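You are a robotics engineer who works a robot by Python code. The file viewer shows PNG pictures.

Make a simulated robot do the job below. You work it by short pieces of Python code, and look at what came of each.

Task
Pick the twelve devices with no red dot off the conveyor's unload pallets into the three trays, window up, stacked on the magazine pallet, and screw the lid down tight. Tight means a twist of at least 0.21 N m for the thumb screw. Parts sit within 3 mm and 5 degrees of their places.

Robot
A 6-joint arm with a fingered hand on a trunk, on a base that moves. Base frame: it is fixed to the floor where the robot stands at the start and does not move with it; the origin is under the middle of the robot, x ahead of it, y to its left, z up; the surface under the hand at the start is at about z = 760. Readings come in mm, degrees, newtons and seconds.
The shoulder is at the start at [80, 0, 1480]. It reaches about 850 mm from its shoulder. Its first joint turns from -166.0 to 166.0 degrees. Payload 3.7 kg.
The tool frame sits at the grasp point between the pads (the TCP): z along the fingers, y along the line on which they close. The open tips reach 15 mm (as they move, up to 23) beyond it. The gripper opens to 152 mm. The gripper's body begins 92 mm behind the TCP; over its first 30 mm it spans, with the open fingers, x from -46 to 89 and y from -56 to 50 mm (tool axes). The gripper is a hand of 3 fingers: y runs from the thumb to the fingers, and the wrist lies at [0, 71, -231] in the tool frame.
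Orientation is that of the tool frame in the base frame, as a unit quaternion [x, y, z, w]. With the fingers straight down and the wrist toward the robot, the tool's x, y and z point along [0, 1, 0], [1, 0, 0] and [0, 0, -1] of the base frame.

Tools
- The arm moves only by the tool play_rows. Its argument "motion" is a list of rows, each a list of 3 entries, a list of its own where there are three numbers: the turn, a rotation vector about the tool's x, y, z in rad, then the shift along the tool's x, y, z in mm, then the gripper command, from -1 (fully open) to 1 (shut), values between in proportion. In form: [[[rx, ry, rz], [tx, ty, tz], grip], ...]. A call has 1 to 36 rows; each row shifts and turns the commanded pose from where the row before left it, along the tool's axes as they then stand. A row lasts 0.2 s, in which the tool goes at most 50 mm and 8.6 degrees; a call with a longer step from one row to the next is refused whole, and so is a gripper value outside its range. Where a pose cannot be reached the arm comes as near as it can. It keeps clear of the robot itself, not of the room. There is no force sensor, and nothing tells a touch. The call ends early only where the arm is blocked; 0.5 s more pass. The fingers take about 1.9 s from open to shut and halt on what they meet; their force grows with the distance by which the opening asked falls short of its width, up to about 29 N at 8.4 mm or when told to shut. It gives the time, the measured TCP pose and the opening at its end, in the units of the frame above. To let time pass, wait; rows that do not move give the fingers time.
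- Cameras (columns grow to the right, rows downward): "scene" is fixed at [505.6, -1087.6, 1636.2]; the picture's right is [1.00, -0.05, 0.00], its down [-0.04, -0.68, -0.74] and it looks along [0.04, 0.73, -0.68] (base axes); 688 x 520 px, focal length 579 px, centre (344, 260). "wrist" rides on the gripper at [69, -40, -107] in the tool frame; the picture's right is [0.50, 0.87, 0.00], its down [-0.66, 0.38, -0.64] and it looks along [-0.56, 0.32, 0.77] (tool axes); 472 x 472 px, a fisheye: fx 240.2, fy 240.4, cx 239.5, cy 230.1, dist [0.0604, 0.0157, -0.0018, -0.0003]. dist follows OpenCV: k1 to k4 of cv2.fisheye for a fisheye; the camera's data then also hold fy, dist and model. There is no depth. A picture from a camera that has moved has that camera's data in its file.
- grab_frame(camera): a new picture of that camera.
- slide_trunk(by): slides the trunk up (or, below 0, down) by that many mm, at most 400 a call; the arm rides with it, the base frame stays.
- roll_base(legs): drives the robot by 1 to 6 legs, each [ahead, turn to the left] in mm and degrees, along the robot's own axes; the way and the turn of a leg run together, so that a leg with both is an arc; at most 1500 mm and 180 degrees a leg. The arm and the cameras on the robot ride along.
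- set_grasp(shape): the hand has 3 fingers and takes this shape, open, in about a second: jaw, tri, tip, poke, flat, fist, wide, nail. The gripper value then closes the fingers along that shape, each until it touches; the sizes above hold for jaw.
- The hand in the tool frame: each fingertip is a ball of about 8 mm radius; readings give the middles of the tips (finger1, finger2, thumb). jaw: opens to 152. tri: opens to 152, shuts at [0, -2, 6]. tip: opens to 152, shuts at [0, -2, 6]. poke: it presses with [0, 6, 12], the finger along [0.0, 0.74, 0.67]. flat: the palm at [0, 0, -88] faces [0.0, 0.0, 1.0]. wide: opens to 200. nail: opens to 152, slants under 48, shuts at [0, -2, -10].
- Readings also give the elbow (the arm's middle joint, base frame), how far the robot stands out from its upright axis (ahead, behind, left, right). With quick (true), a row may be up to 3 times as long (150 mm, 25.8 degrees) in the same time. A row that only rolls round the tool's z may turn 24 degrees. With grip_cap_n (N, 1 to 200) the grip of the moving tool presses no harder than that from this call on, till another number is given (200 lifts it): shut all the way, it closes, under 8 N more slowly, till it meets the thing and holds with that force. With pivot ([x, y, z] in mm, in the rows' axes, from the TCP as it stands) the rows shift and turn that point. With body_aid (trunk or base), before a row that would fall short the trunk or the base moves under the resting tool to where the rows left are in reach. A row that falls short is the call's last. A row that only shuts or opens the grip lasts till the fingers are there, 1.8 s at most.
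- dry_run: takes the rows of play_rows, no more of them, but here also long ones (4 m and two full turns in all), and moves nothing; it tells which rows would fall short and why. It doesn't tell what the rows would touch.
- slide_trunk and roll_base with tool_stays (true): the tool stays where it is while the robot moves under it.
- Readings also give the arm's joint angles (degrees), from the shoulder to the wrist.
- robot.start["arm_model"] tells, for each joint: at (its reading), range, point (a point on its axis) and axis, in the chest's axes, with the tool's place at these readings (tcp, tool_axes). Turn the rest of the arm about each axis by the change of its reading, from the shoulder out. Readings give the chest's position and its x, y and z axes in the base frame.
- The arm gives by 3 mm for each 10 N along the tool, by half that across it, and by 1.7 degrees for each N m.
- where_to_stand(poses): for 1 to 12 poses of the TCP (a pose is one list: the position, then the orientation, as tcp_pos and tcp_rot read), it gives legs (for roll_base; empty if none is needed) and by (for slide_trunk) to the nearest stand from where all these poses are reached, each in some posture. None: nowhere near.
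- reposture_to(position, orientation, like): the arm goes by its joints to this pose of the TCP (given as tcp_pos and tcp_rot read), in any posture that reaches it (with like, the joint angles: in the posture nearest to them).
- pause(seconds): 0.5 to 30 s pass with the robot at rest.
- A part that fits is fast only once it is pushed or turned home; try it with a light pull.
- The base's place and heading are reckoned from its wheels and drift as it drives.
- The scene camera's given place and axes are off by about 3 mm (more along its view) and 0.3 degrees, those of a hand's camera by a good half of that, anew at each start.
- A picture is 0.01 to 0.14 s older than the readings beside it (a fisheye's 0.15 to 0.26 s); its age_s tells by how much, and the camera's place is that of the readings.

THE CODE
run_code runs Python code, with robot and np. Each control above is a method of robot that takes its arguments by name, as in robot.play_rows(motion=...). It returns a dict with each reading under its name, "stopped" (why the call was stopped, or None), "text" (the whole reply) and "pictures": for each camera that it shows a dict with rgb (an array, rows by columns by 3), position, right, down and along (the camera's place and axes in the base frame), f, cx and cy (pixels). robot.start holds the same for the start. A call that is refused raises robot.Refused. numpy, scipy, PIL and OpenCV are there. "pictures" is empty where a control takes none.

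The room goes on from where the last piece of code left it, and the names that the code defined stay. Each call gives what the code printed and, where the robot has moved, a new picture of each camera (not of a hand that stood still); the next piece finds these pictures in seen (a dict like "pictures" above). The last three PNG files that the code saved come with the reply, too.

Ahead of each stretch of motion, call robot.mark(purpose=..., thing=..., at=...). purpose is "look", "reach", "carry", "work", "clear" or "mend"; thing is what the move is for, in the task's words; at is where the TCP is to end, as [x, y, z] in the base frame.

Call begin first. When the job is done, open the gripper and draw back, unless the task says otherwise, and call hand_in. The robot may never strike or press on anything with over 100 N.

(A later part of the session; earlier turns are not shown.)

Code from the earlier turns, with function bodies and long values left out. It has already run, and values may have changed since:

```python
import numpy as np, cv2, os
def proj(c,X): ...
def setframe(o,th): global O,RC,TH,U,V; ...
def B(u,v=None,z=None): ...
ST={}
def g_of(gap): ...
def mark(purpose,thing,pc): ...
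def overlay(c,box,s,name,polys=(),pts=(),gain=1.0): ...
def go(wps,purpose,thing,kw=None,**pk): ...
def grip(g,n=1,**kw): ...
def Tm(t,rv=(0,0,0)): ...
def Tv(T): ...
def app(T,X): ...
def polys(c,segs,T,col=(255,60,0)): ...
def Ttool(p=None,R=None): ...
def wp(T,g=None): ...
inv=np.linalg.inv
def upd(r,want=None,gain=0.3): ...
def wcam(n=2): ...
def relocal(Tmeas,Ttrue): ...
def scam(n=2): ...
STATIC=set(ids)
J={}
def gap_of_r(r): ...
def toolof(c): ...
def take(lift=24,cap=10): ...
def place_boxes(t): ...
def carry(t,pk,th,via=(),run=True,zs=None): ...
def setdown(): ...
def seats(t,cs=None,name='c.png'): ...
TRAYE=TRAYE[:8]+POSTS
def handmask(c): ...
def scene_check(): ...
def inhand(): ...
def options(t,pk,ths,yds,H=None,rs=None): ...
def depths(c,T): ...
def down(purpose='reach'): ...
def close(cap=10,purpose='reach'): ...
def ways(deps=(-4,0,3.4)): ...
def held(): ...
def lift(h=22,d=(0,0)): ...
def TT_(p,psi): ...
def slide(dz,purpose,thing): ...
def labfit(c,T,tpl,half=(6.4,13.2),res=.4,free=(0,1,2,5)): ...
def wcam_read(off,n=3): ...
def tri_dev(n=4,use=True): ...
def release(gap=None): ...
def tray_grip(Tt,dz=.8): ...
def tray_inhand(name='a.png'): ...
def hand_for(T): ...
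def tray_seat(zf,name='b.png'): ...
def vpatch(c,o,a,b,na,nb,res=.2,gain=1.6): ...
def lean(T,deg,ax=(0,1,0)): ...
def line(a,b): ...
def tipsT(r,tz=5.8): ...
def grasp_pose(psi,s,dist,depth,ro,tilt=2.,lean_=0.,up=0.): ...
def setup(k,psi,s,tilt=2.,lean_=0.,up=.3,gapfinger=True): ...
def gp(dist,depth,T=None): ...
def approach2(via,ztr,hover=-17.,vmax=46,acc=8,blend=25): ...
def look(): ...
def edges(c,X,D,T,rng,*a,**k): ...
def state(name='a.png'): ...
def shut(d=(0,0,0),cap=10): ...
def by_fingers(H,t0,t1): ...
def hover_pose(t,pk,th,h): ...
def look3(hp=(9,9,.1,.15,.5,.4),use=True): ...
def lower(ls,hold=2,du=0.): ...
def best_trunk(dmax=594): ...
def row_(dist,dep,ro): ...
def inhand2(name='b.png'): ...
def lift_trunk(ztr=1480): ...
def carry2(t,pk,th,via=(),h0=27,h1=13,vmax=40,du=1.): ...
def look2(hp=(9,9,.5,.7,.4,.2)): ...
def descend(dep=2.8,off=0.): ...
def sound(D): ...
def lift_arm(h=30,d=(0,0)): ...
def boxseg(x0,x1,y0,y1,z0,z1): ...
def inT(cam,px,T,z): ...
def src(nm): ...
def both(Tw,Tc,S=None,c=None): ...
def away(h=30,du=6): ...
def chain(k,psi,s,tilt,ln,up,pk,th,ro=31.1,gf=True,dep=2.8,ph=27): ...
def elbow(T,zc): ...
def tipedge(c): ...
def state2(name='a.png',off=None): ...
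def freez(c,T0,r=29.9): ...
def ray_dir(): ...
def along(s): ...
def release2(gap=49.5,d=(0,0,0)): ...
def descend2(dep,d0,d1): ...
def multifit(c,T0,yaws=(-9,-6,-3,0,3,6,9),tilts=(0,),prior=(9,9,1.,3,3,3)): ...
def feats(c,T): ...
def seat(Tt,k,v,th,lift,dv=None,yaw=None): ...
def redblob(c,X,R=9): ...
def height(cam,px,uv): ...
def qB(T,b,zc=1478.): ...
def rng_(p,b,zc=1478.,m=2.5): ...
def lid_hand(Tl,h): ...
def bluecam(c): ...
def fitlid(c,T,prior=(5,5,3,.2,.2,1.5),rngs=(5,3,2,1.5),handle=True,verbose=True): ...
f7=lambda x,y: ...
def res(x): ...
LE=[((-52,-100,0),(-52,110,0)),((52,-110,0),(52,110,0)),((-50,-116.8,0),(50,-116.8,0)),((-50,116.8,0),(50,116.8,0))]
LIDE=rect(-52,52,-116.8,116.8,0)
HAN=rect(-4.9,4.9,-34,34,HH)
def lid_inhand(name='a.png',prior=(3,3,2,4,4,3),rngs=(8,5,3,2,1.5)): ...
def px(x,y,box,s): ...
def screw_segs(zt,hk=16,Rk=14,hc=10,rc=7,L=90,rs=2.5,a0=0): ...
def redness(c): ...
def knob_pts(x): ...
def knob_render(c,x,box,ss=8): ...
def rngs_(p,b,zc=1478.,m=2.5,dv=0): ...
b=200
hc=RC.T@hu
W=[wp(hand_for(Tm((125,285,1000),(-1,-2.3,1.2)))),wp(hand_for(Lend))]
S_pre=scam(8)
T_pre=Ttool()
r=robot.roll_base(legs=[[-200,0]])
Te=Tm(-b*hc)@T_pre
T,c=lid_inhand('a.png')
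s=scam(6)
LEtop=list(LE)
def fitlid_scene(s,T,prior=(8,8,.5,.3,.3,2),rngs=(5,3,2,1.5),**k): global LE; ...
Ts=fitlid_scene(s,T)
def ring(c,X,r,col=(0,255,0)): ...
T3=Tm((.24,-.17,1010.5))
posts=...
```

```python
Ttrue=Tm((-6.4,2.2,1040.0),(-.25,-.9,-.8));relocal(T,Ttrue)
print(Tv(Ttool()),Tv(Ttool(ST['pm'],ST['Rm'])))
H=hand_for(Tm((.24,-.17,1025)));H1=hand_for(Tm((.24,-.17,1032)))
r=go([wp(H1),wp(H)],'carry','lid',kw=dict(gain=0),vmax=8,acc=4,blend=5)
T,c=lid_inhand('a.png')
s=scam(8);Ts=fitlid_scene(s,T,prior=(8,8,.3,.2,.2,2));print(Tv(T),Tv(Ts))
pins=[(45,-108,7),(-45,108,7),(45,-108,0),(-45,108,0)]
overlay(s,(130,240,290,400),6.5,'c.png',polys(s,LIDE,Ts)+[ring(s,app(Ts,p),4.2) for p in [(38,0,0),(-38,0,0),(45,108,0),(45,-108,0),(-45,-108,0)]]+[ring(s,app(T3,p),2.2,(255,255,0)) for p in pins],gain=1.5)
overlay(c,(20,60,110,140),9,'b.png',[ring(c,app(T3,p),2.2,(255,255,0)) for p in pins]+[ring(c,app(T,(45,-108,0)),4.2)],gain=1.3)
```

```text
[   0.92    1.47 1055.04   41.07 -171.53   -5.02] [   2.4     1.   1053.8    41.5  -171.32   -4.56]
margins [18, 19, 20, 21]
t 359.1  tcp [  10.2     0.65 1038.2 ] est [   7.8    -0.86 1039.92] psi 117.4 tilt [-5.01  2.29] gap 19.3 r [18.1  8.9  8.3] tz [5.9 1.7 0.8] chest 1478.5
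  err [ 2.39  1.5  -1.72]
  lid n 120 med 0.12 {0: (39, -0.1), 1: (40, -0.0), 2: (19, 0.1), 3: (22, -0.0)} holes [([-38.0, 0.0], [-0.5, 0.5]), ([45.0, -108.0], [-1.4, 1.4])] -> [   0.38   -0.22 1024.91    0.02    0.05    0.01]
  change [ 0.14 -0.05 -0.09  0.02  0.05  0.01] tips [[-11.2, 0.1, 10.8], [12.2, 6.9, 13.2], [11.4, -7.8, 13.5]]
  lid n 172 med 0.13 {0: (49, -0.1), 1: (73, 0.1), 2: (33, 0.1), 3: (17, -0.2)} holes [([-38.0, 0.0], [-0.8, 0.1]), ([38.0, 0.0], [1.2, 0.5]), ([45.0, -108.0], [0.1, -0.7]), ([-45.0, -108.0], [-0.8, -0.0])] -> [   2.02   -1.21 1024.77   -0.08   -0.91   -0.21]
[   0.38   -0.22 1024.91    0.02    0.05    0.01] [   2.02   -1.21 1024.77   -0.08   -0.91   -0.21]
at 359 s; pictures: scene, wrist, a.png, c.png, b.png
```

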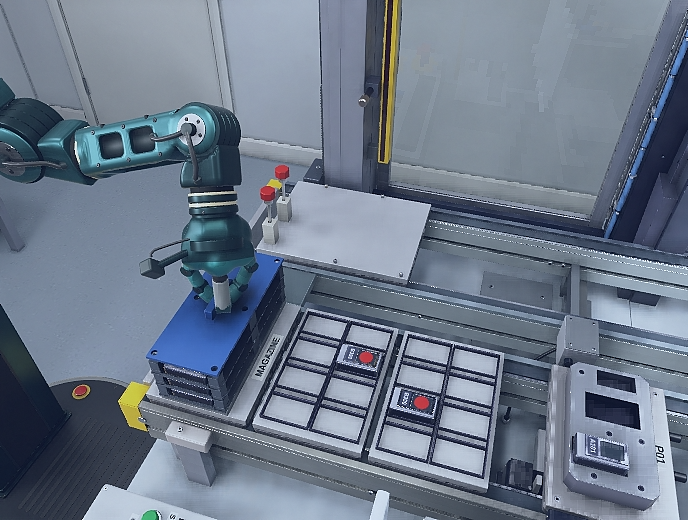

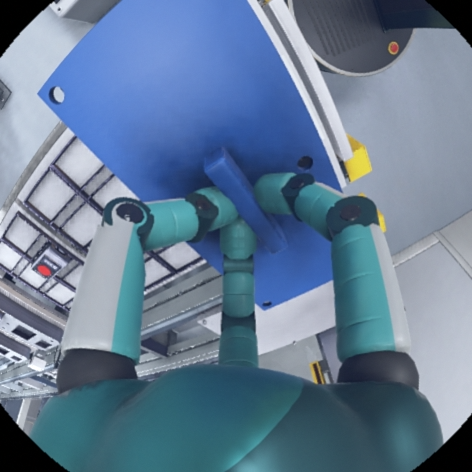

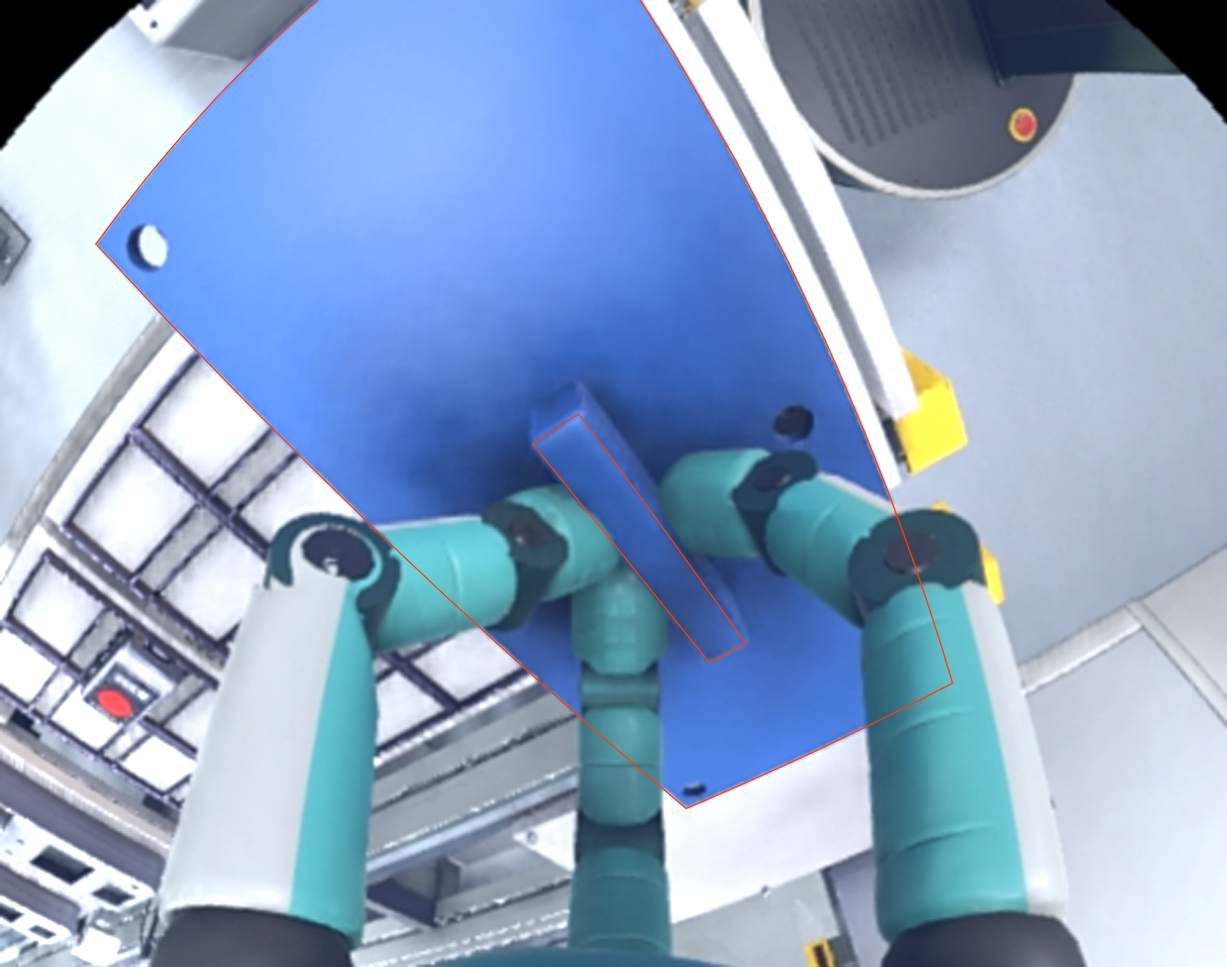

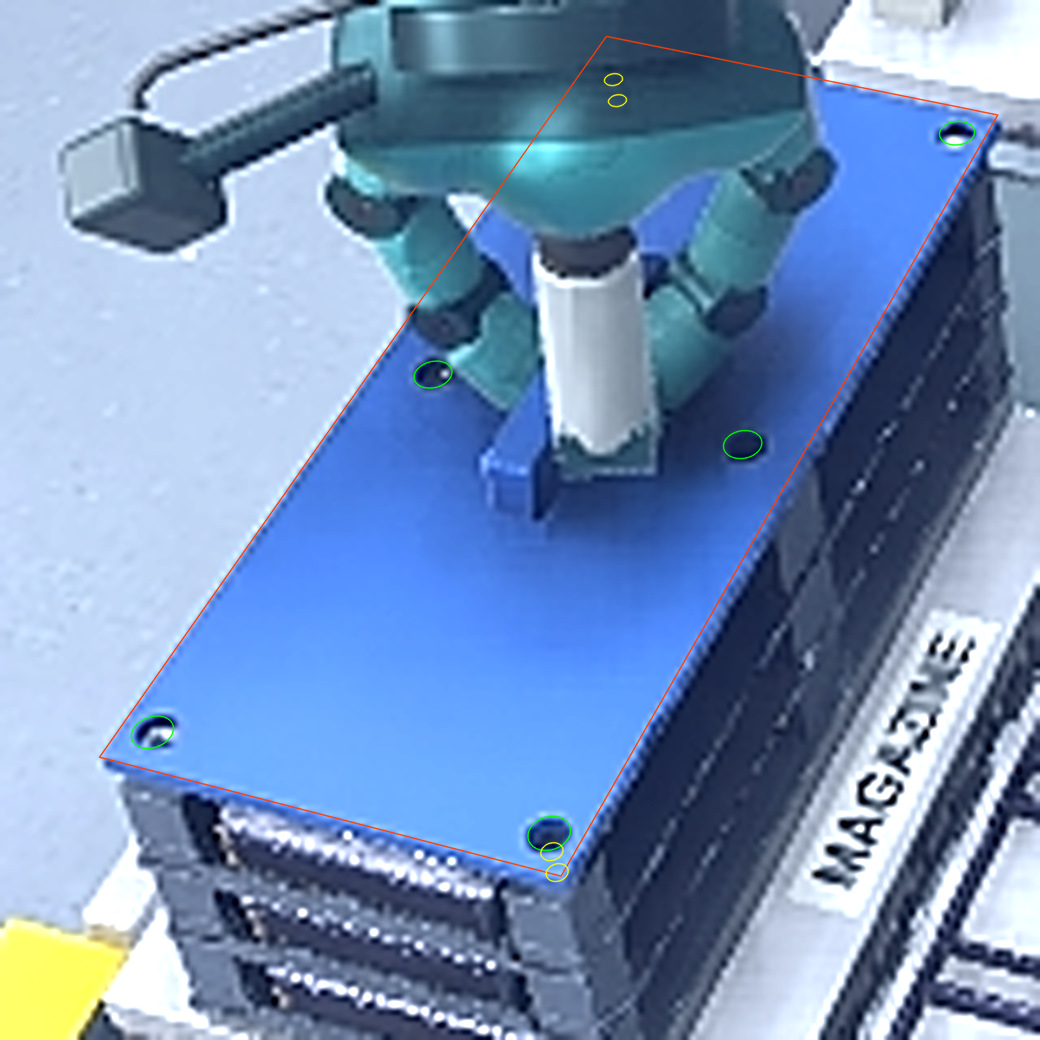

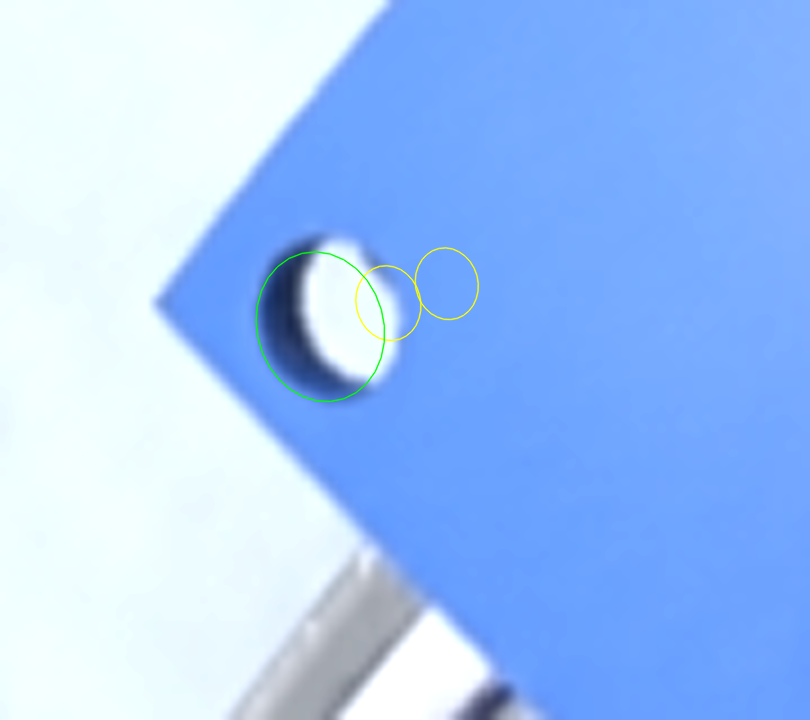

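```python
relocal(T,Tm((2.0,-1.1,1024.8),(0,-.2,-.15)))
r=go([wp(hand_for(Tm((.24,-.17,1022))))],'carry','lid',kw=dict(gain=0),vmax=3,acc=2)
def lidlook():
    global T,c,s,Ts
    T,c=lid_inhand(None)
    s=scam(8);Ts=fitlid_scene(s,T,prior=(8,8,.3,.2,.2,2));print(Tv(T),Tv(Ts))
    overlay(s,(130,240,290,400),6.5,'c.png',polys(s,LIDE,Ts)+[ring(s,app(T3,p),2.2,(255,255,0)) for p in pins],gain=1.5)
    overlay(c,(20,60,110,140),9,'b.png',[ring(c,app(T3,p),2.2,(255,255,0)) for p in pins]+[ring(c,app(T,(45,-108,0)),4.2)],gain=1.0)
lidlook()
```

```text
margins [21, 21]
t 359.9  tcp [   9.01    0.11 1034.7 ] est [   7.65   -0.8  1037.01] psi 118.0 tilt [-5.55  2.03] gap 19.3 r [18.1  8.9  8.3] tz [5.9 1.7 0.8] chest 1478.5
  err [ 1.36  0.91 -2.31]
  lid n 120 med 0.11 {0: (39, -0.1), 1: (40, -0.0), 2: (19, 0.1), 3: (22, 0.0)} holes [([-38.0, 0.0], [-0.4, 0.3]), ([45.0, -108.0], [-1.3, 1.2])] -> [   0.25   -0.17 1021.98   -0.01    0.      0.  ]
  change [ 0.01 -0.   -0.02 -0.01  0.    0.  ] tips [[-11.2, 0.1, 10.8], [12.2, 6.9, 13.2], [11.4, -7.8, 13.6]]
  lid n 176 med 0.13 {0: (53, -0.1), 1: (73, 0.1), 2: (33, 0.0), 3: (17, -0.2)} holes [([-38.0, 0.0], [-0.5, -0.0]), ([38.0, 0.0], [0.4, 0.3]), ([45.0, -108.0], [0.1, -0.5]), ([-45.0, -108.0], [-0.7, -0.1])] -> [   0.16   -0.43 1021.85   -0.09   -0.46    0.21]
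[   0.25   -0.17 1021.98   -0.01    0.      0.  ] [   0.16   -0.43 1021.85   -0.09   -0.46    0.21]
at 360 s; pictures: scene, wrist, c.png, b.png
```

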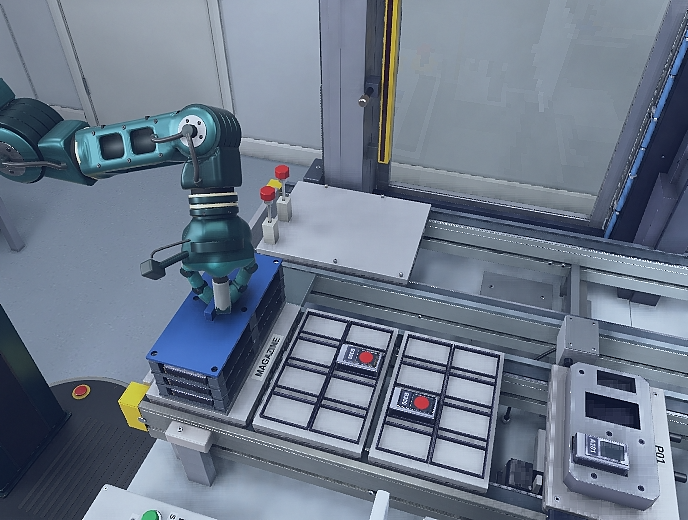

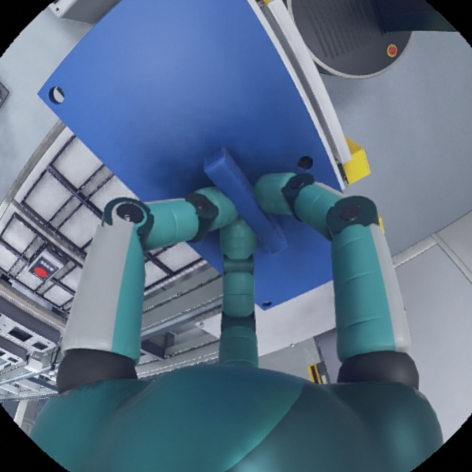

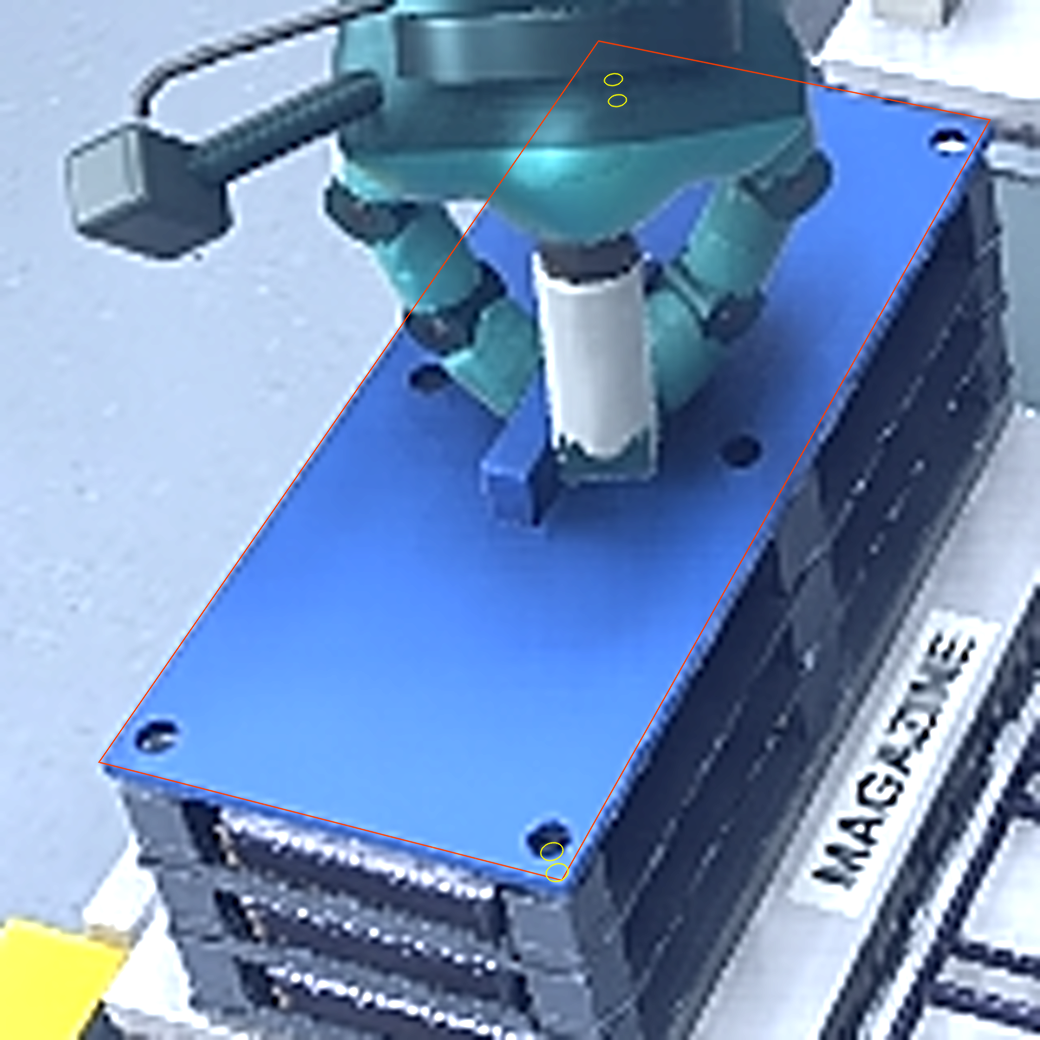

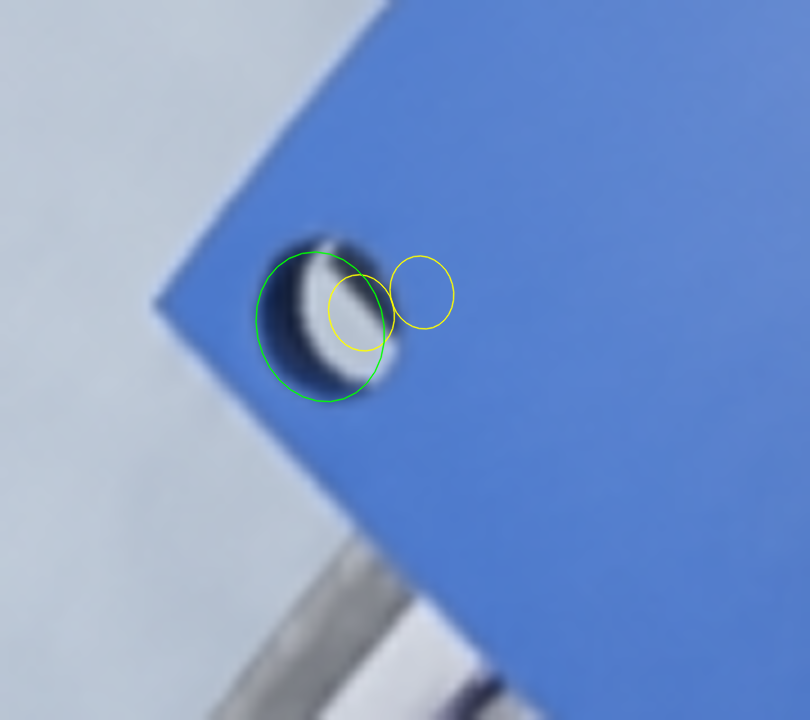

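```python
c=wcam(12)
print(TRAYE);print(type(STATIC),len(STATIC));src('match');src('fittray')
post=[((52,-116.8,0),(52,-100,0)),((38,-116.8,0),(52,-116.8,0))]
overlay(c,(285,140,325,180),20,'a.png',[ring(c,app(T3,(-38,0,0)),4,(255,255,0)),ring(c,app(T,(-38,0,0)),4.2),ring(c,app(T,(-38,0,-4)),4.2,(255,0,0))],gain=3)
overlay(c,(36,75,76,115),20,'b.png',[ring(c,app(T3,p),2.2,(255,255,0)) for p in pins]+[ring(c,app(T,(45,-108,0)),4.2),ring(c,app(T,(45,-108,-4)),4.2,(255,0,0))]+polys(c,post,T3,(255,0,255)),gain=1.3)
```

```text
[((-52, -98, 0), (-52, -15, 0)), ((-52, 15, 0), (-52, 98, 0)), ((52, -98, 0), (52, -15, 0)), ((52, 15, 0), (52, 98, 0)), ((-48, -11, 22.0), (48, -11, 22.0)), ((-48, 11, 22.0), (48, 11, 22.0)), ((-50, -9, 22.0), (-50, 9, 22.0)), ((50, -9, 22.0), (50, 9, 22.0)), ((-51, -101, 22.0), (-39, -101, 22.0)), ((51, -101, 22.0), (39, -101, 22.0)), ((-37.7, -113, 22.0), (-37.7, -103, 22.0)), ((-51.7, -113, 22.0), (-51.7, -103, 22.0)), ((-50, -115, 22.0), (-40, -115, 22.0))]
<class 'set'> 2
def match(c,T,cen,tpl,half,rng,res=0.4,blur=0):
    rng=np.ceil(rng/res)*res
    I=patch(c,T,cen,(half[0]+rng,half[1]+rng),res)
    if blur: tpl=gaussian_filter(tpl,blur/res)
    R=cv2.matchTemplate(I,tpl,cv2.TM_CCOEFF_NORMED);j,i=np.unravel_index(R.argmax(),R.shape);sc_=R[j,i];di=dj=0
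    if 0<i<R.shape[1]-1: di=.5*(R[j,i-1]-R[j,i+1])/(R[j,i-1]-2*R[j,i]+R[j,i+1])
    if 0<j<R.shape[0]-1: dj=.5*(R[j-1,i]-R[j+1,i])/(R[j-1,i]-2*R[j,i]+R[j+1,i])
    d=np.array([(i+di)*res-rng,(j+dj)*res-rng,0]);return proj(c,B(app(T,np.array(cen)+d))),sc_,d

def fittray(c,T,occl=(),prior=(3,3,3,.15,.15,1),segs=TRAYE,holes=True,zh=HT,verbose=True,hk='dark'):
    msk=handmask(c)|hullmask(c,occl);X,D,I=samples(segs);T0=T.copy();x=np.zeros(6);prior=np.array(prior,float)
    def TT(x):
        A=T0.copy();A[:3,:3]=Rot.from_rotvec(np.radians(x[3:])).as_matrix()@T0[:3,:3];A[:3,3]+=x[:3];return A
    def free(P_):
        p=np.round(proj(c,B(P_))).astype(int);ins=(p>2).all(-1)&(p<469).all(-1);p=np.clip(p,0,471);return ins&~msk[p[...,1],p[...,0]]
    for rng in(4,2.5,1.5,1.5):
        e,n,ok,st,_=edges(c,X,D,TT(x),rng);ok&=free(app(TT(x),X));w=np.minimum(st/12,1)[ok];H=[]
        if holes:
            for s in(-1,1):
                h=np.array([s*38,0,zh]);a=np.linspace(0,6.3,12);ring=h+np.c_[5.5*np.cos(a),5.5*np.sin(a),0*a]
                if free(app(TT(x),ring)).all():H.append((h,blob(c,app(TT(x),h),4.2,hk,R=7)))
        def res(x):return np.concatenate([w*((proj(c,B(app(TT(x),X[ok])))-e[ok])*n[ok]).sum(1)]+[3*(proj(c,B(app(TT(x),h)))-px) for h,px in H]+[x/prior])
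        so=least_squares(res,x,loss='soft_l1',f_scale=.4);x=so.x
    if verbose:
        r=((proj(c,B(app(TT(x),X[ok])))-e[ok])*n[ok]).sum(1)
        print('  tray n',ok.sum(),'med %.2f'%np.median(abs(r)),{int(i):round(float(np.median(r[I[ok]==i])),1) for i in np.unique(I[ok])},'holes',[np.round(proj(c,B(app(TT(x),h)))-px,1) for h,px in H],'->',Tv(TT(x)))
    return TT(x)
at 360 s; pictures: a.png, b.png
```

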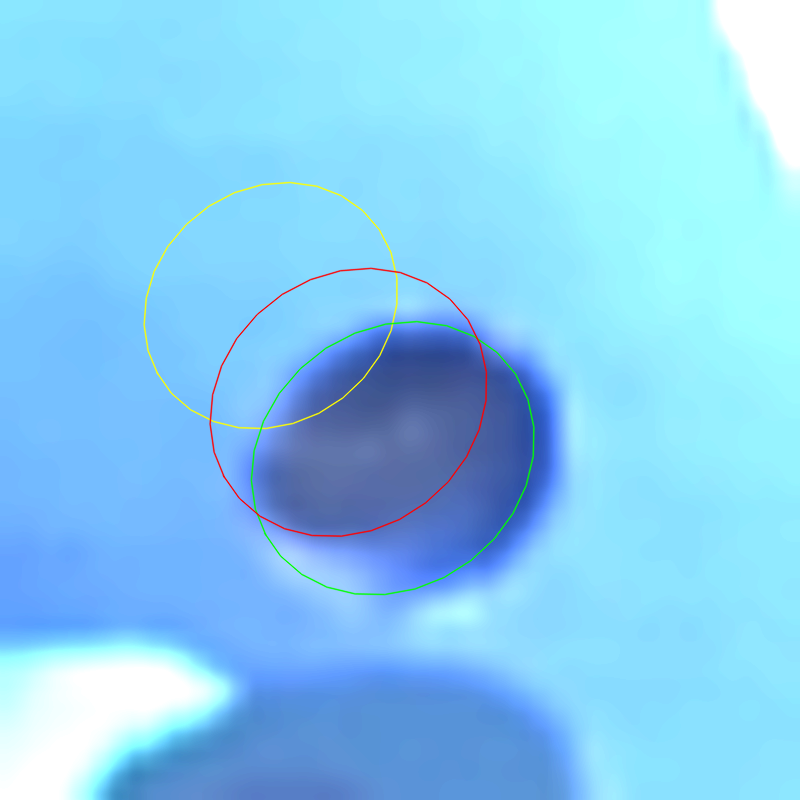

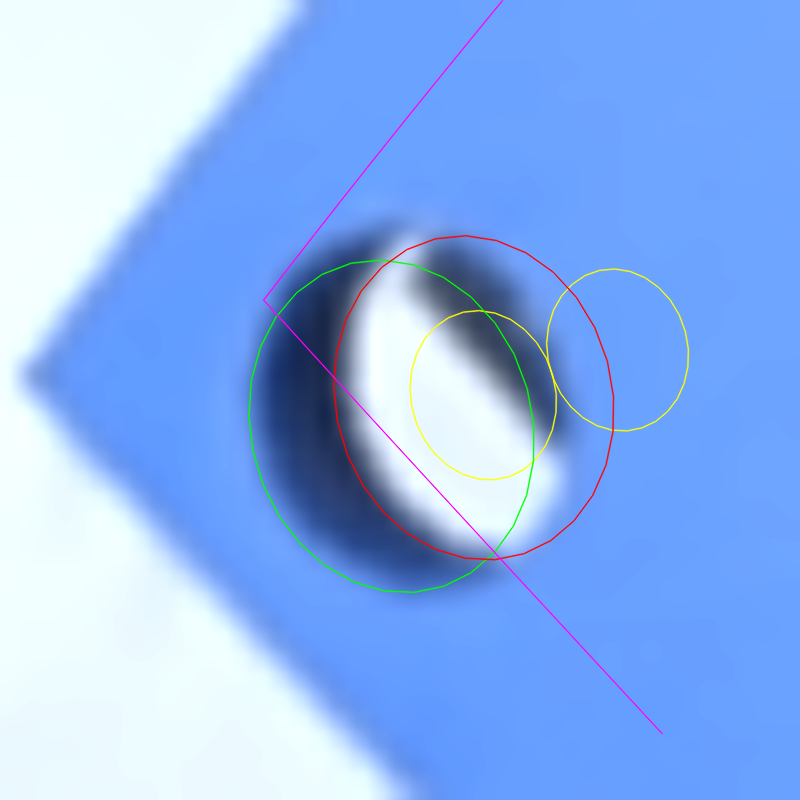

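```python
relocal(T,Tm((.24+.7,-.17-.9,1023.1),(-.2,-.6,.2)))
r=go([wp(hand_for(Tm((.24,-.17,1020.5)))),wp(hand_for(Tm((.24,-.17,1017))))],'carry','lid',kw=dict(gain=0),vmax=2.5,acc=2,blend=1)
lidlook()
overlay(c,(36,75,76,115),20,'b.png',[ring(c,app(T3,p),2.2,(255,255,0)) for p in pins]+[ring(c,app(T,(45,-108,0)),4.2)]+polys(c,post,T3,(255,0,255)),gain=1.3)
overlay(c,(285,140,325,180),20,'a.png',[ring(c,app(T3,(-38,0,0)),4,(255,255,0)),ring(c,app(T,(-38,0,0)),4.2),ring(c,app(T,(-38,0,-4)),4.2,(255,0,0))],gain=3)
```

```text
margins [21, 21, 21]
t 361.0  tcp [   9.06    1.72 1029.2 ] est [   7.65   -0.8  1032.03] psi 118.0 tilt [-6.09  2.42] gap 19.2 r [18.1  7.8  7.7] tz [5.9 2.3 1.2] chest 1478.5
  err [ 1.41  2.53 -2.83]
  lid n 120 med 0.13 {0: (38, -0.0), 1: (40, 0.0), 2: (19, -0.0), 3: (23, 0.0)} holes [([-38.0, 0.0], [-0.3, 0.1]), ([45.0, -108.0], [-1.0, 1.1])] -> [   0.23   -0.14 1017.05   -0.09    0.01   -0.18]
  change [-0.01  0.03  0.05 -0.09  0.01 -0.18] tips [[-11.2, 0.0, 10.7], [12.2, 5.4, 12.5], [11.0, -7.3, 13.2]]
  lid n 177 med 0.13 {0: (54, -0.1), 1: (73, 0.1), 2: (33, 0.0), 3: (17, -0.1)} holes [([-38.0, 0.0], [-0.3, 0.4]), ([38.0, 0.0], [0.1, 0.3]), ([45.0, -108.0], [0.0, -0.5]), ([-45.0, -108.0], [-0.6, -0.0])] -> [   0.11    0.41 1016.97   -0.03   -0.19    0.1 ]
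[   0.23   -0.14 1017.05   -0.09    0.01   -0.18] [   0.11    0.41 1016.97   -0.03   -0.19    0.1 ]
at 361 s; pictures: scene, wrist, c.png, b.png, a.png
```

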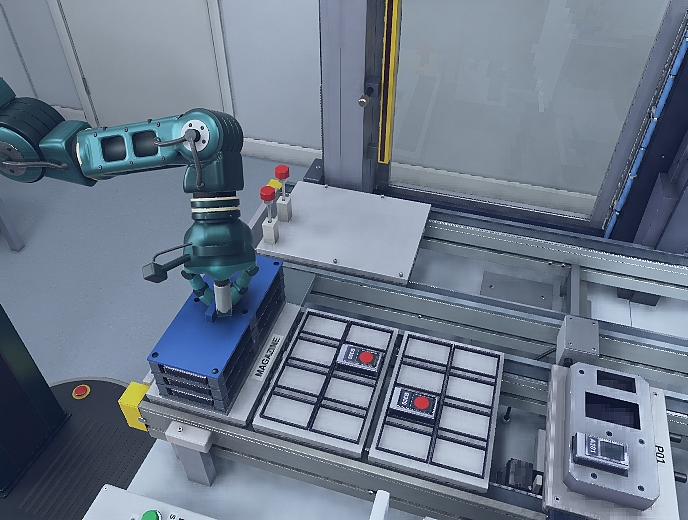

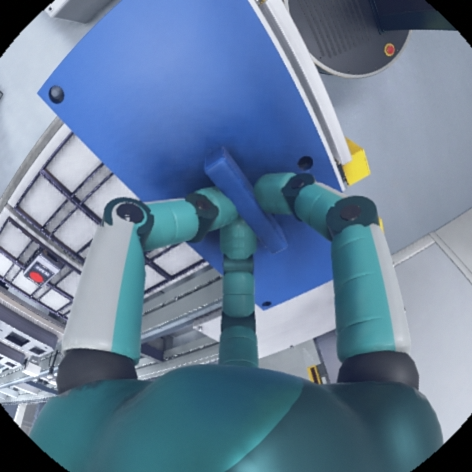

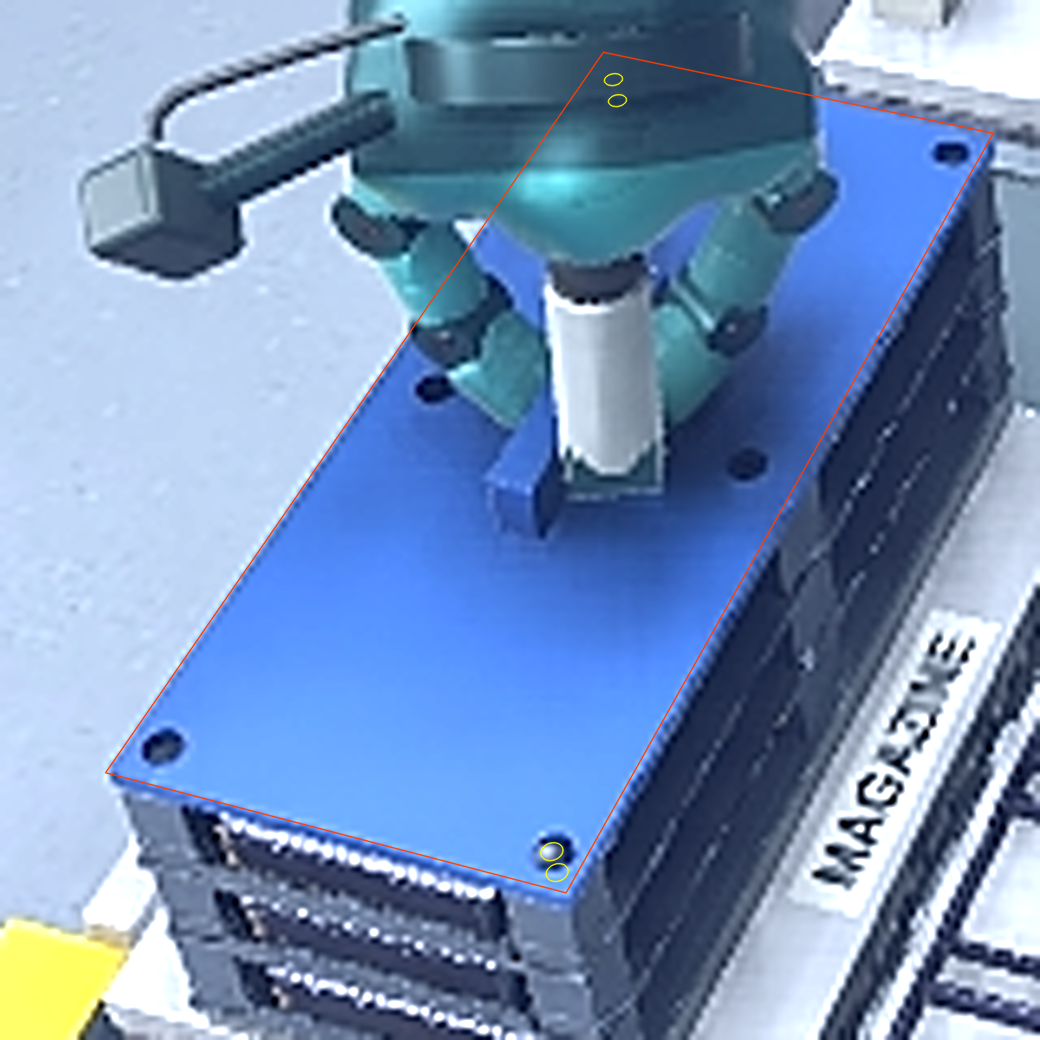

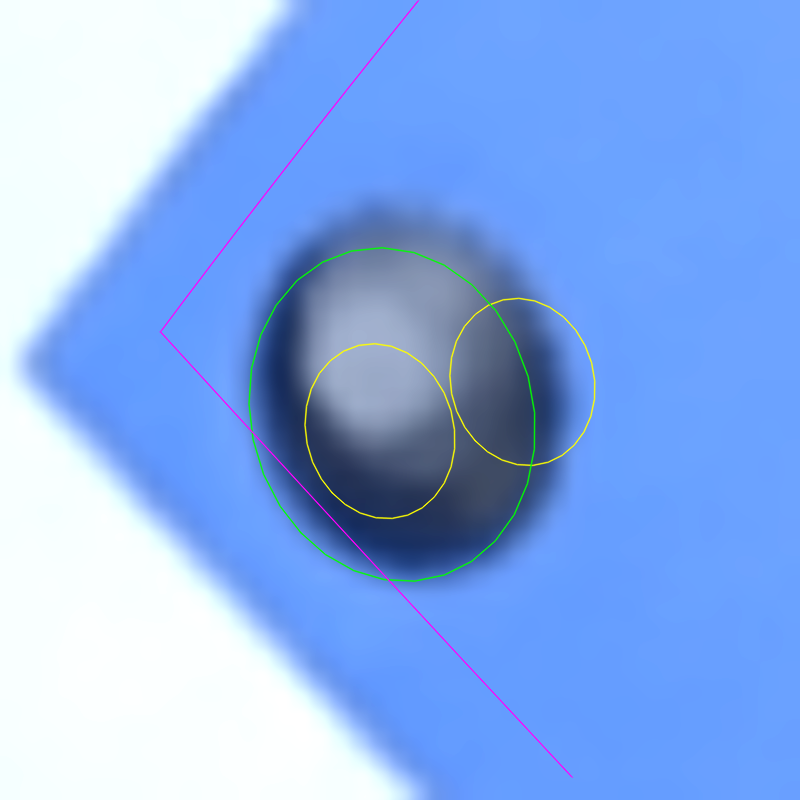

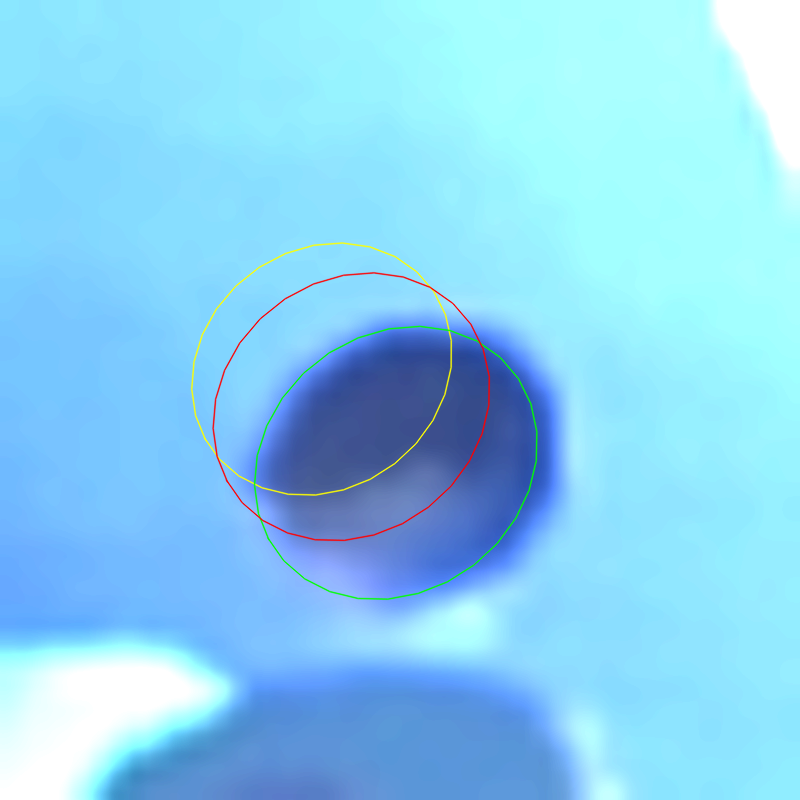

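```python
r=go([wp(hand_for(Tm((0.0,-.6,1014.2))))],'carry','lid',kw=dict(gain=0),vmax=2,acc=2)
lidlook()
mark('clear','lid',tuple(Ttool()[:3,3]))
r=grip(g_of(32))
c=wcam(6);s=scam(8);Tw=fitlid(c,T);Ts=fitlid_scene(s,Tm((0,0,1014.5)),prior=(8,8,.1,.1,.1,2))
overlay(s,(130,240,290,420),6,'c.png',polys(s,LIDE,Ts),gain=1.5);overlay(c,(0,0,472,372),2.6,'a.png',polys(c,LIDE,Tw),gain=1.3)
```

```text
margins [22, 22]
t 361.5  tcp [   9.45    1.23 1028.4 ] est [   7.42   -1.26 1029.19] psi 118.0 tilt [-6.09  2.42] gap 19.2 r [18.1  7.8  7.7] tz [5.9 2.3 1.2] chest 1478.6
  err [ 2.03  2.49 -0.79]
  lid n 119 med 0.12 {0: (38, -0.1), 1: (40, -0.0), 2: (18, -0.0), 3: (23, -0.0)} holes [([-38.0, 0.0], [-0.3, 0.0]), ([45.0, -108.0], [-1.0, 1.1])] -> [  -0.     -0.6  1014.3     0.05   -0.83   -0.26]
  change [-0.    0.    0.1   0.05 -0.83 -0.26] tips [[-11.0, -0.0, 10.8], [12.4, 5.4, 12.2], [11.2, -7.3, 12.9]]
  lid n 178 med 0.13 {0: (54, -0.1), 1: (73, 0.1), 2: (33, 0.0), 3: (18, 0.0)} holes [([-38.0, 0.0], [-0.3, 0.3]), ([38.0, 0.0], [0.3, 0.4]), ([45.0, -108.0], [-0.1, -0.3]), ([-45.0, -108.0], [-0.7, -0.1])] -> [  -0.17    0.9  1014.25    0.13   -0.95   -0.18]
[  -0.     -0.6  1014.3     0.05   -0.83   -0.26] [  -0.17    0.9  1014.25    0.13   -0.95   -0.18]
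t 362.8  tcp [  10.86    1.74 1030.4 ] est [   7.42   -1.26 1029.19] psi 118.0 tilt [-5.74  2.2 ] gap 32.8 r [21.2 19.6 19.5] tz [4.7 5.  4. ] chest 1478.1
  lid n 123 med 0.12 {0: (36, -0.0), 1: (43, 0.0), 2: (18, 0.0), 3: (26, 0.1)} holes [([45.0, -108.0], [-1.0, 0.9])] -> [  -0.06   -1.67 1011.3     0.21   -0.74   -0.3 ]
  lid n 175 med 0.13 {0: (54, -0.1), 1: (73, 0.1), 2: (33, -0.0), 3: (15, 0.1)} holes [([-38.0, 0.0], [-0.6, 0.5]), ([38.0, 0.0], [-0.2, -0.4]), ([45.0, -108.0], [0.1, -0.3]), ([-45.0, -108.0], [-0.7, -0.2])] -> [   0.05    0.61 1014.49    0.07   -0.57   -0.13]
at 363 s; pictures: scene, wrist, b.png, c.png, a.png
```

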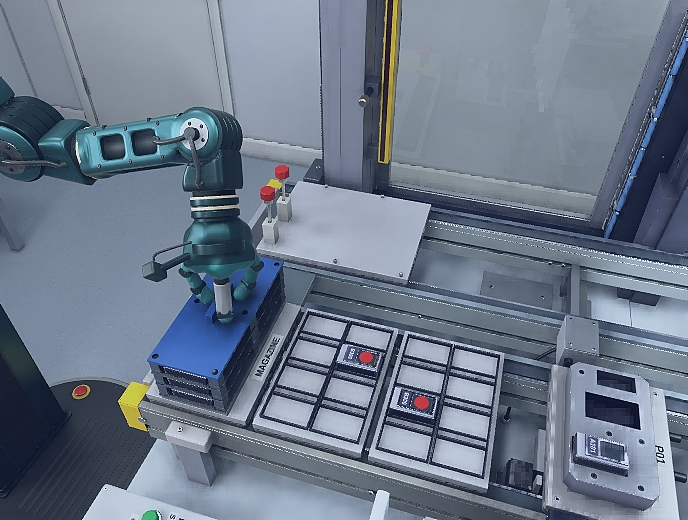

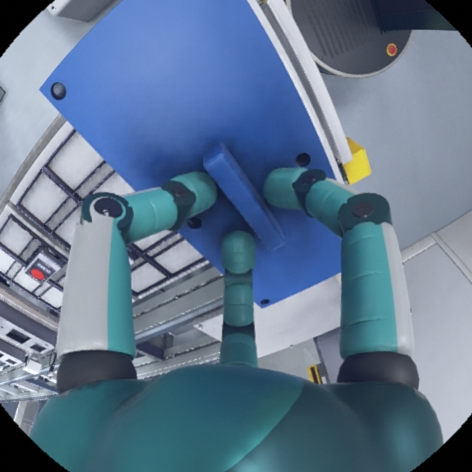

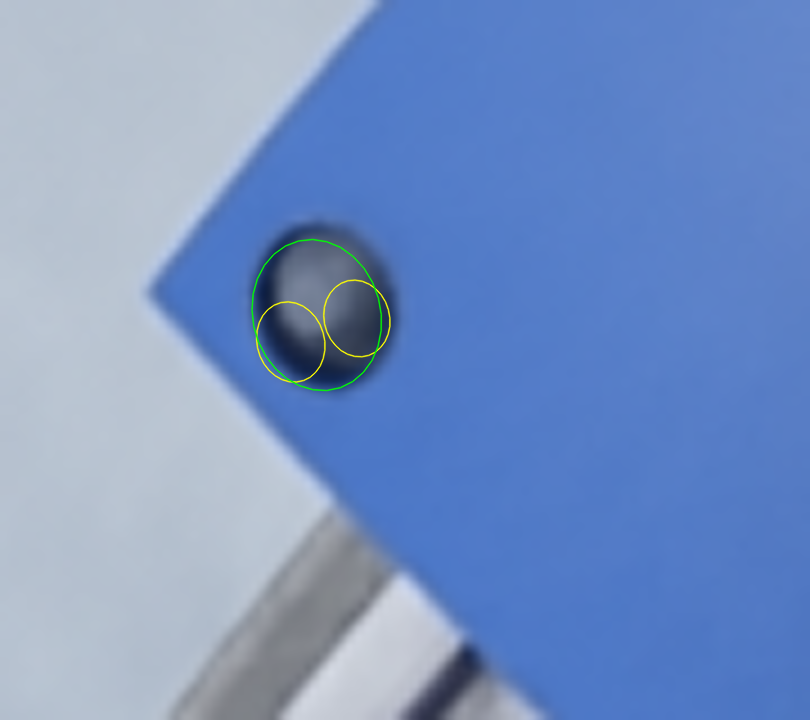

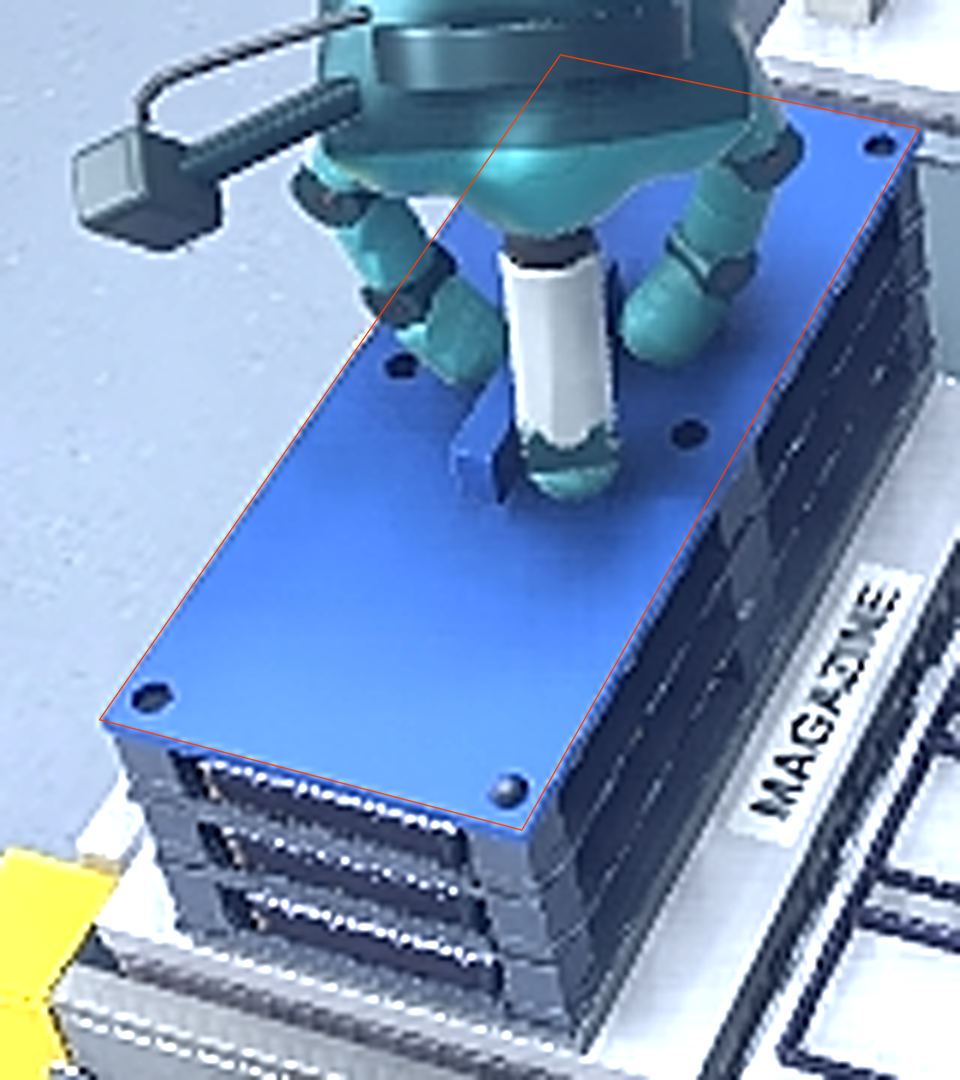

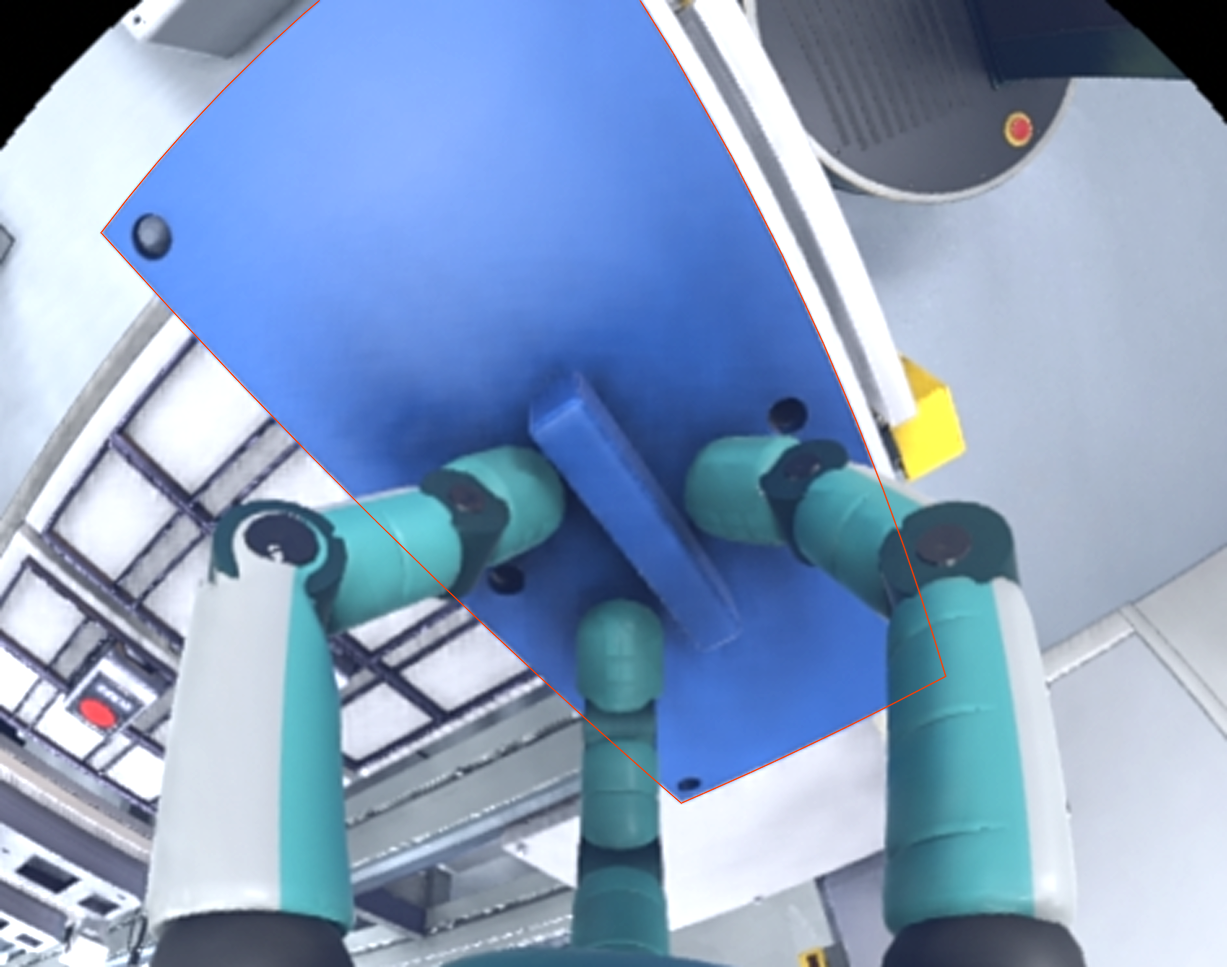

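```python
LIDT=Tm((0.05,0.6,1014.5),(0,0,-.13))
relocal(Tw,LIDT);print(Tv(Ttool()),Tv(Ttool(ST['pm'],ST['Rm'])))
WLID=c
T0=Ttool();T0[2,3]-=2;ST['p']=B(T0[:3,3])   # the tips rest on the lid: the aim lies a little lower
S_scr=scam(8)
W=[wp(Tm((0,0,30))@T0,g_of(34)),((-8,110,1085),138,g_of(58)),((-30,257,1082),163,g_of(58)),((-30,257,1066),163,g_of(46))]
r=go(W,'reach','thumb screw',kw=dict(gain=0),vmax=42,acc=12,blend=25)
c=wcam(6);s=scam(6)
overlay(c,(0,0,472,372),2.6,'a.png',polys(c,screw_segs(1040.5,14,13,12),Tm((-30.2,257,0)),(0,255,0))+polys(c,screw_segs(1040.5,14,13,12),Tm((-30.5,325.5,0)),(0,255,0)),gain=1.2)
overlay(s,(200,100,340,260),6,'b.png',gain=1.2)
```

```text
[   7.76    1.1  1032.29   42.35 -169.61   -5.67] [  10.86    1.74 1030.4    42.53 -169.62   -5.4 ]
margins [20, 17, 17, 18, 19, 20, 23, 25, 27, 29]
t 365.3  tcp [ -29.87  256.05 1064.1 ] est [ -30.  257. 1066.] psi 163.2 tilt [-0.33  0.31] gap 43.0 r [24.3 25.2 27.1] tz [4.1 3.3 4.6] chest 1477.7
  err [ 0.13 -0.95 -1.9 ]
at 365 s; pictures: scene, wrist, a.png, b.png
```

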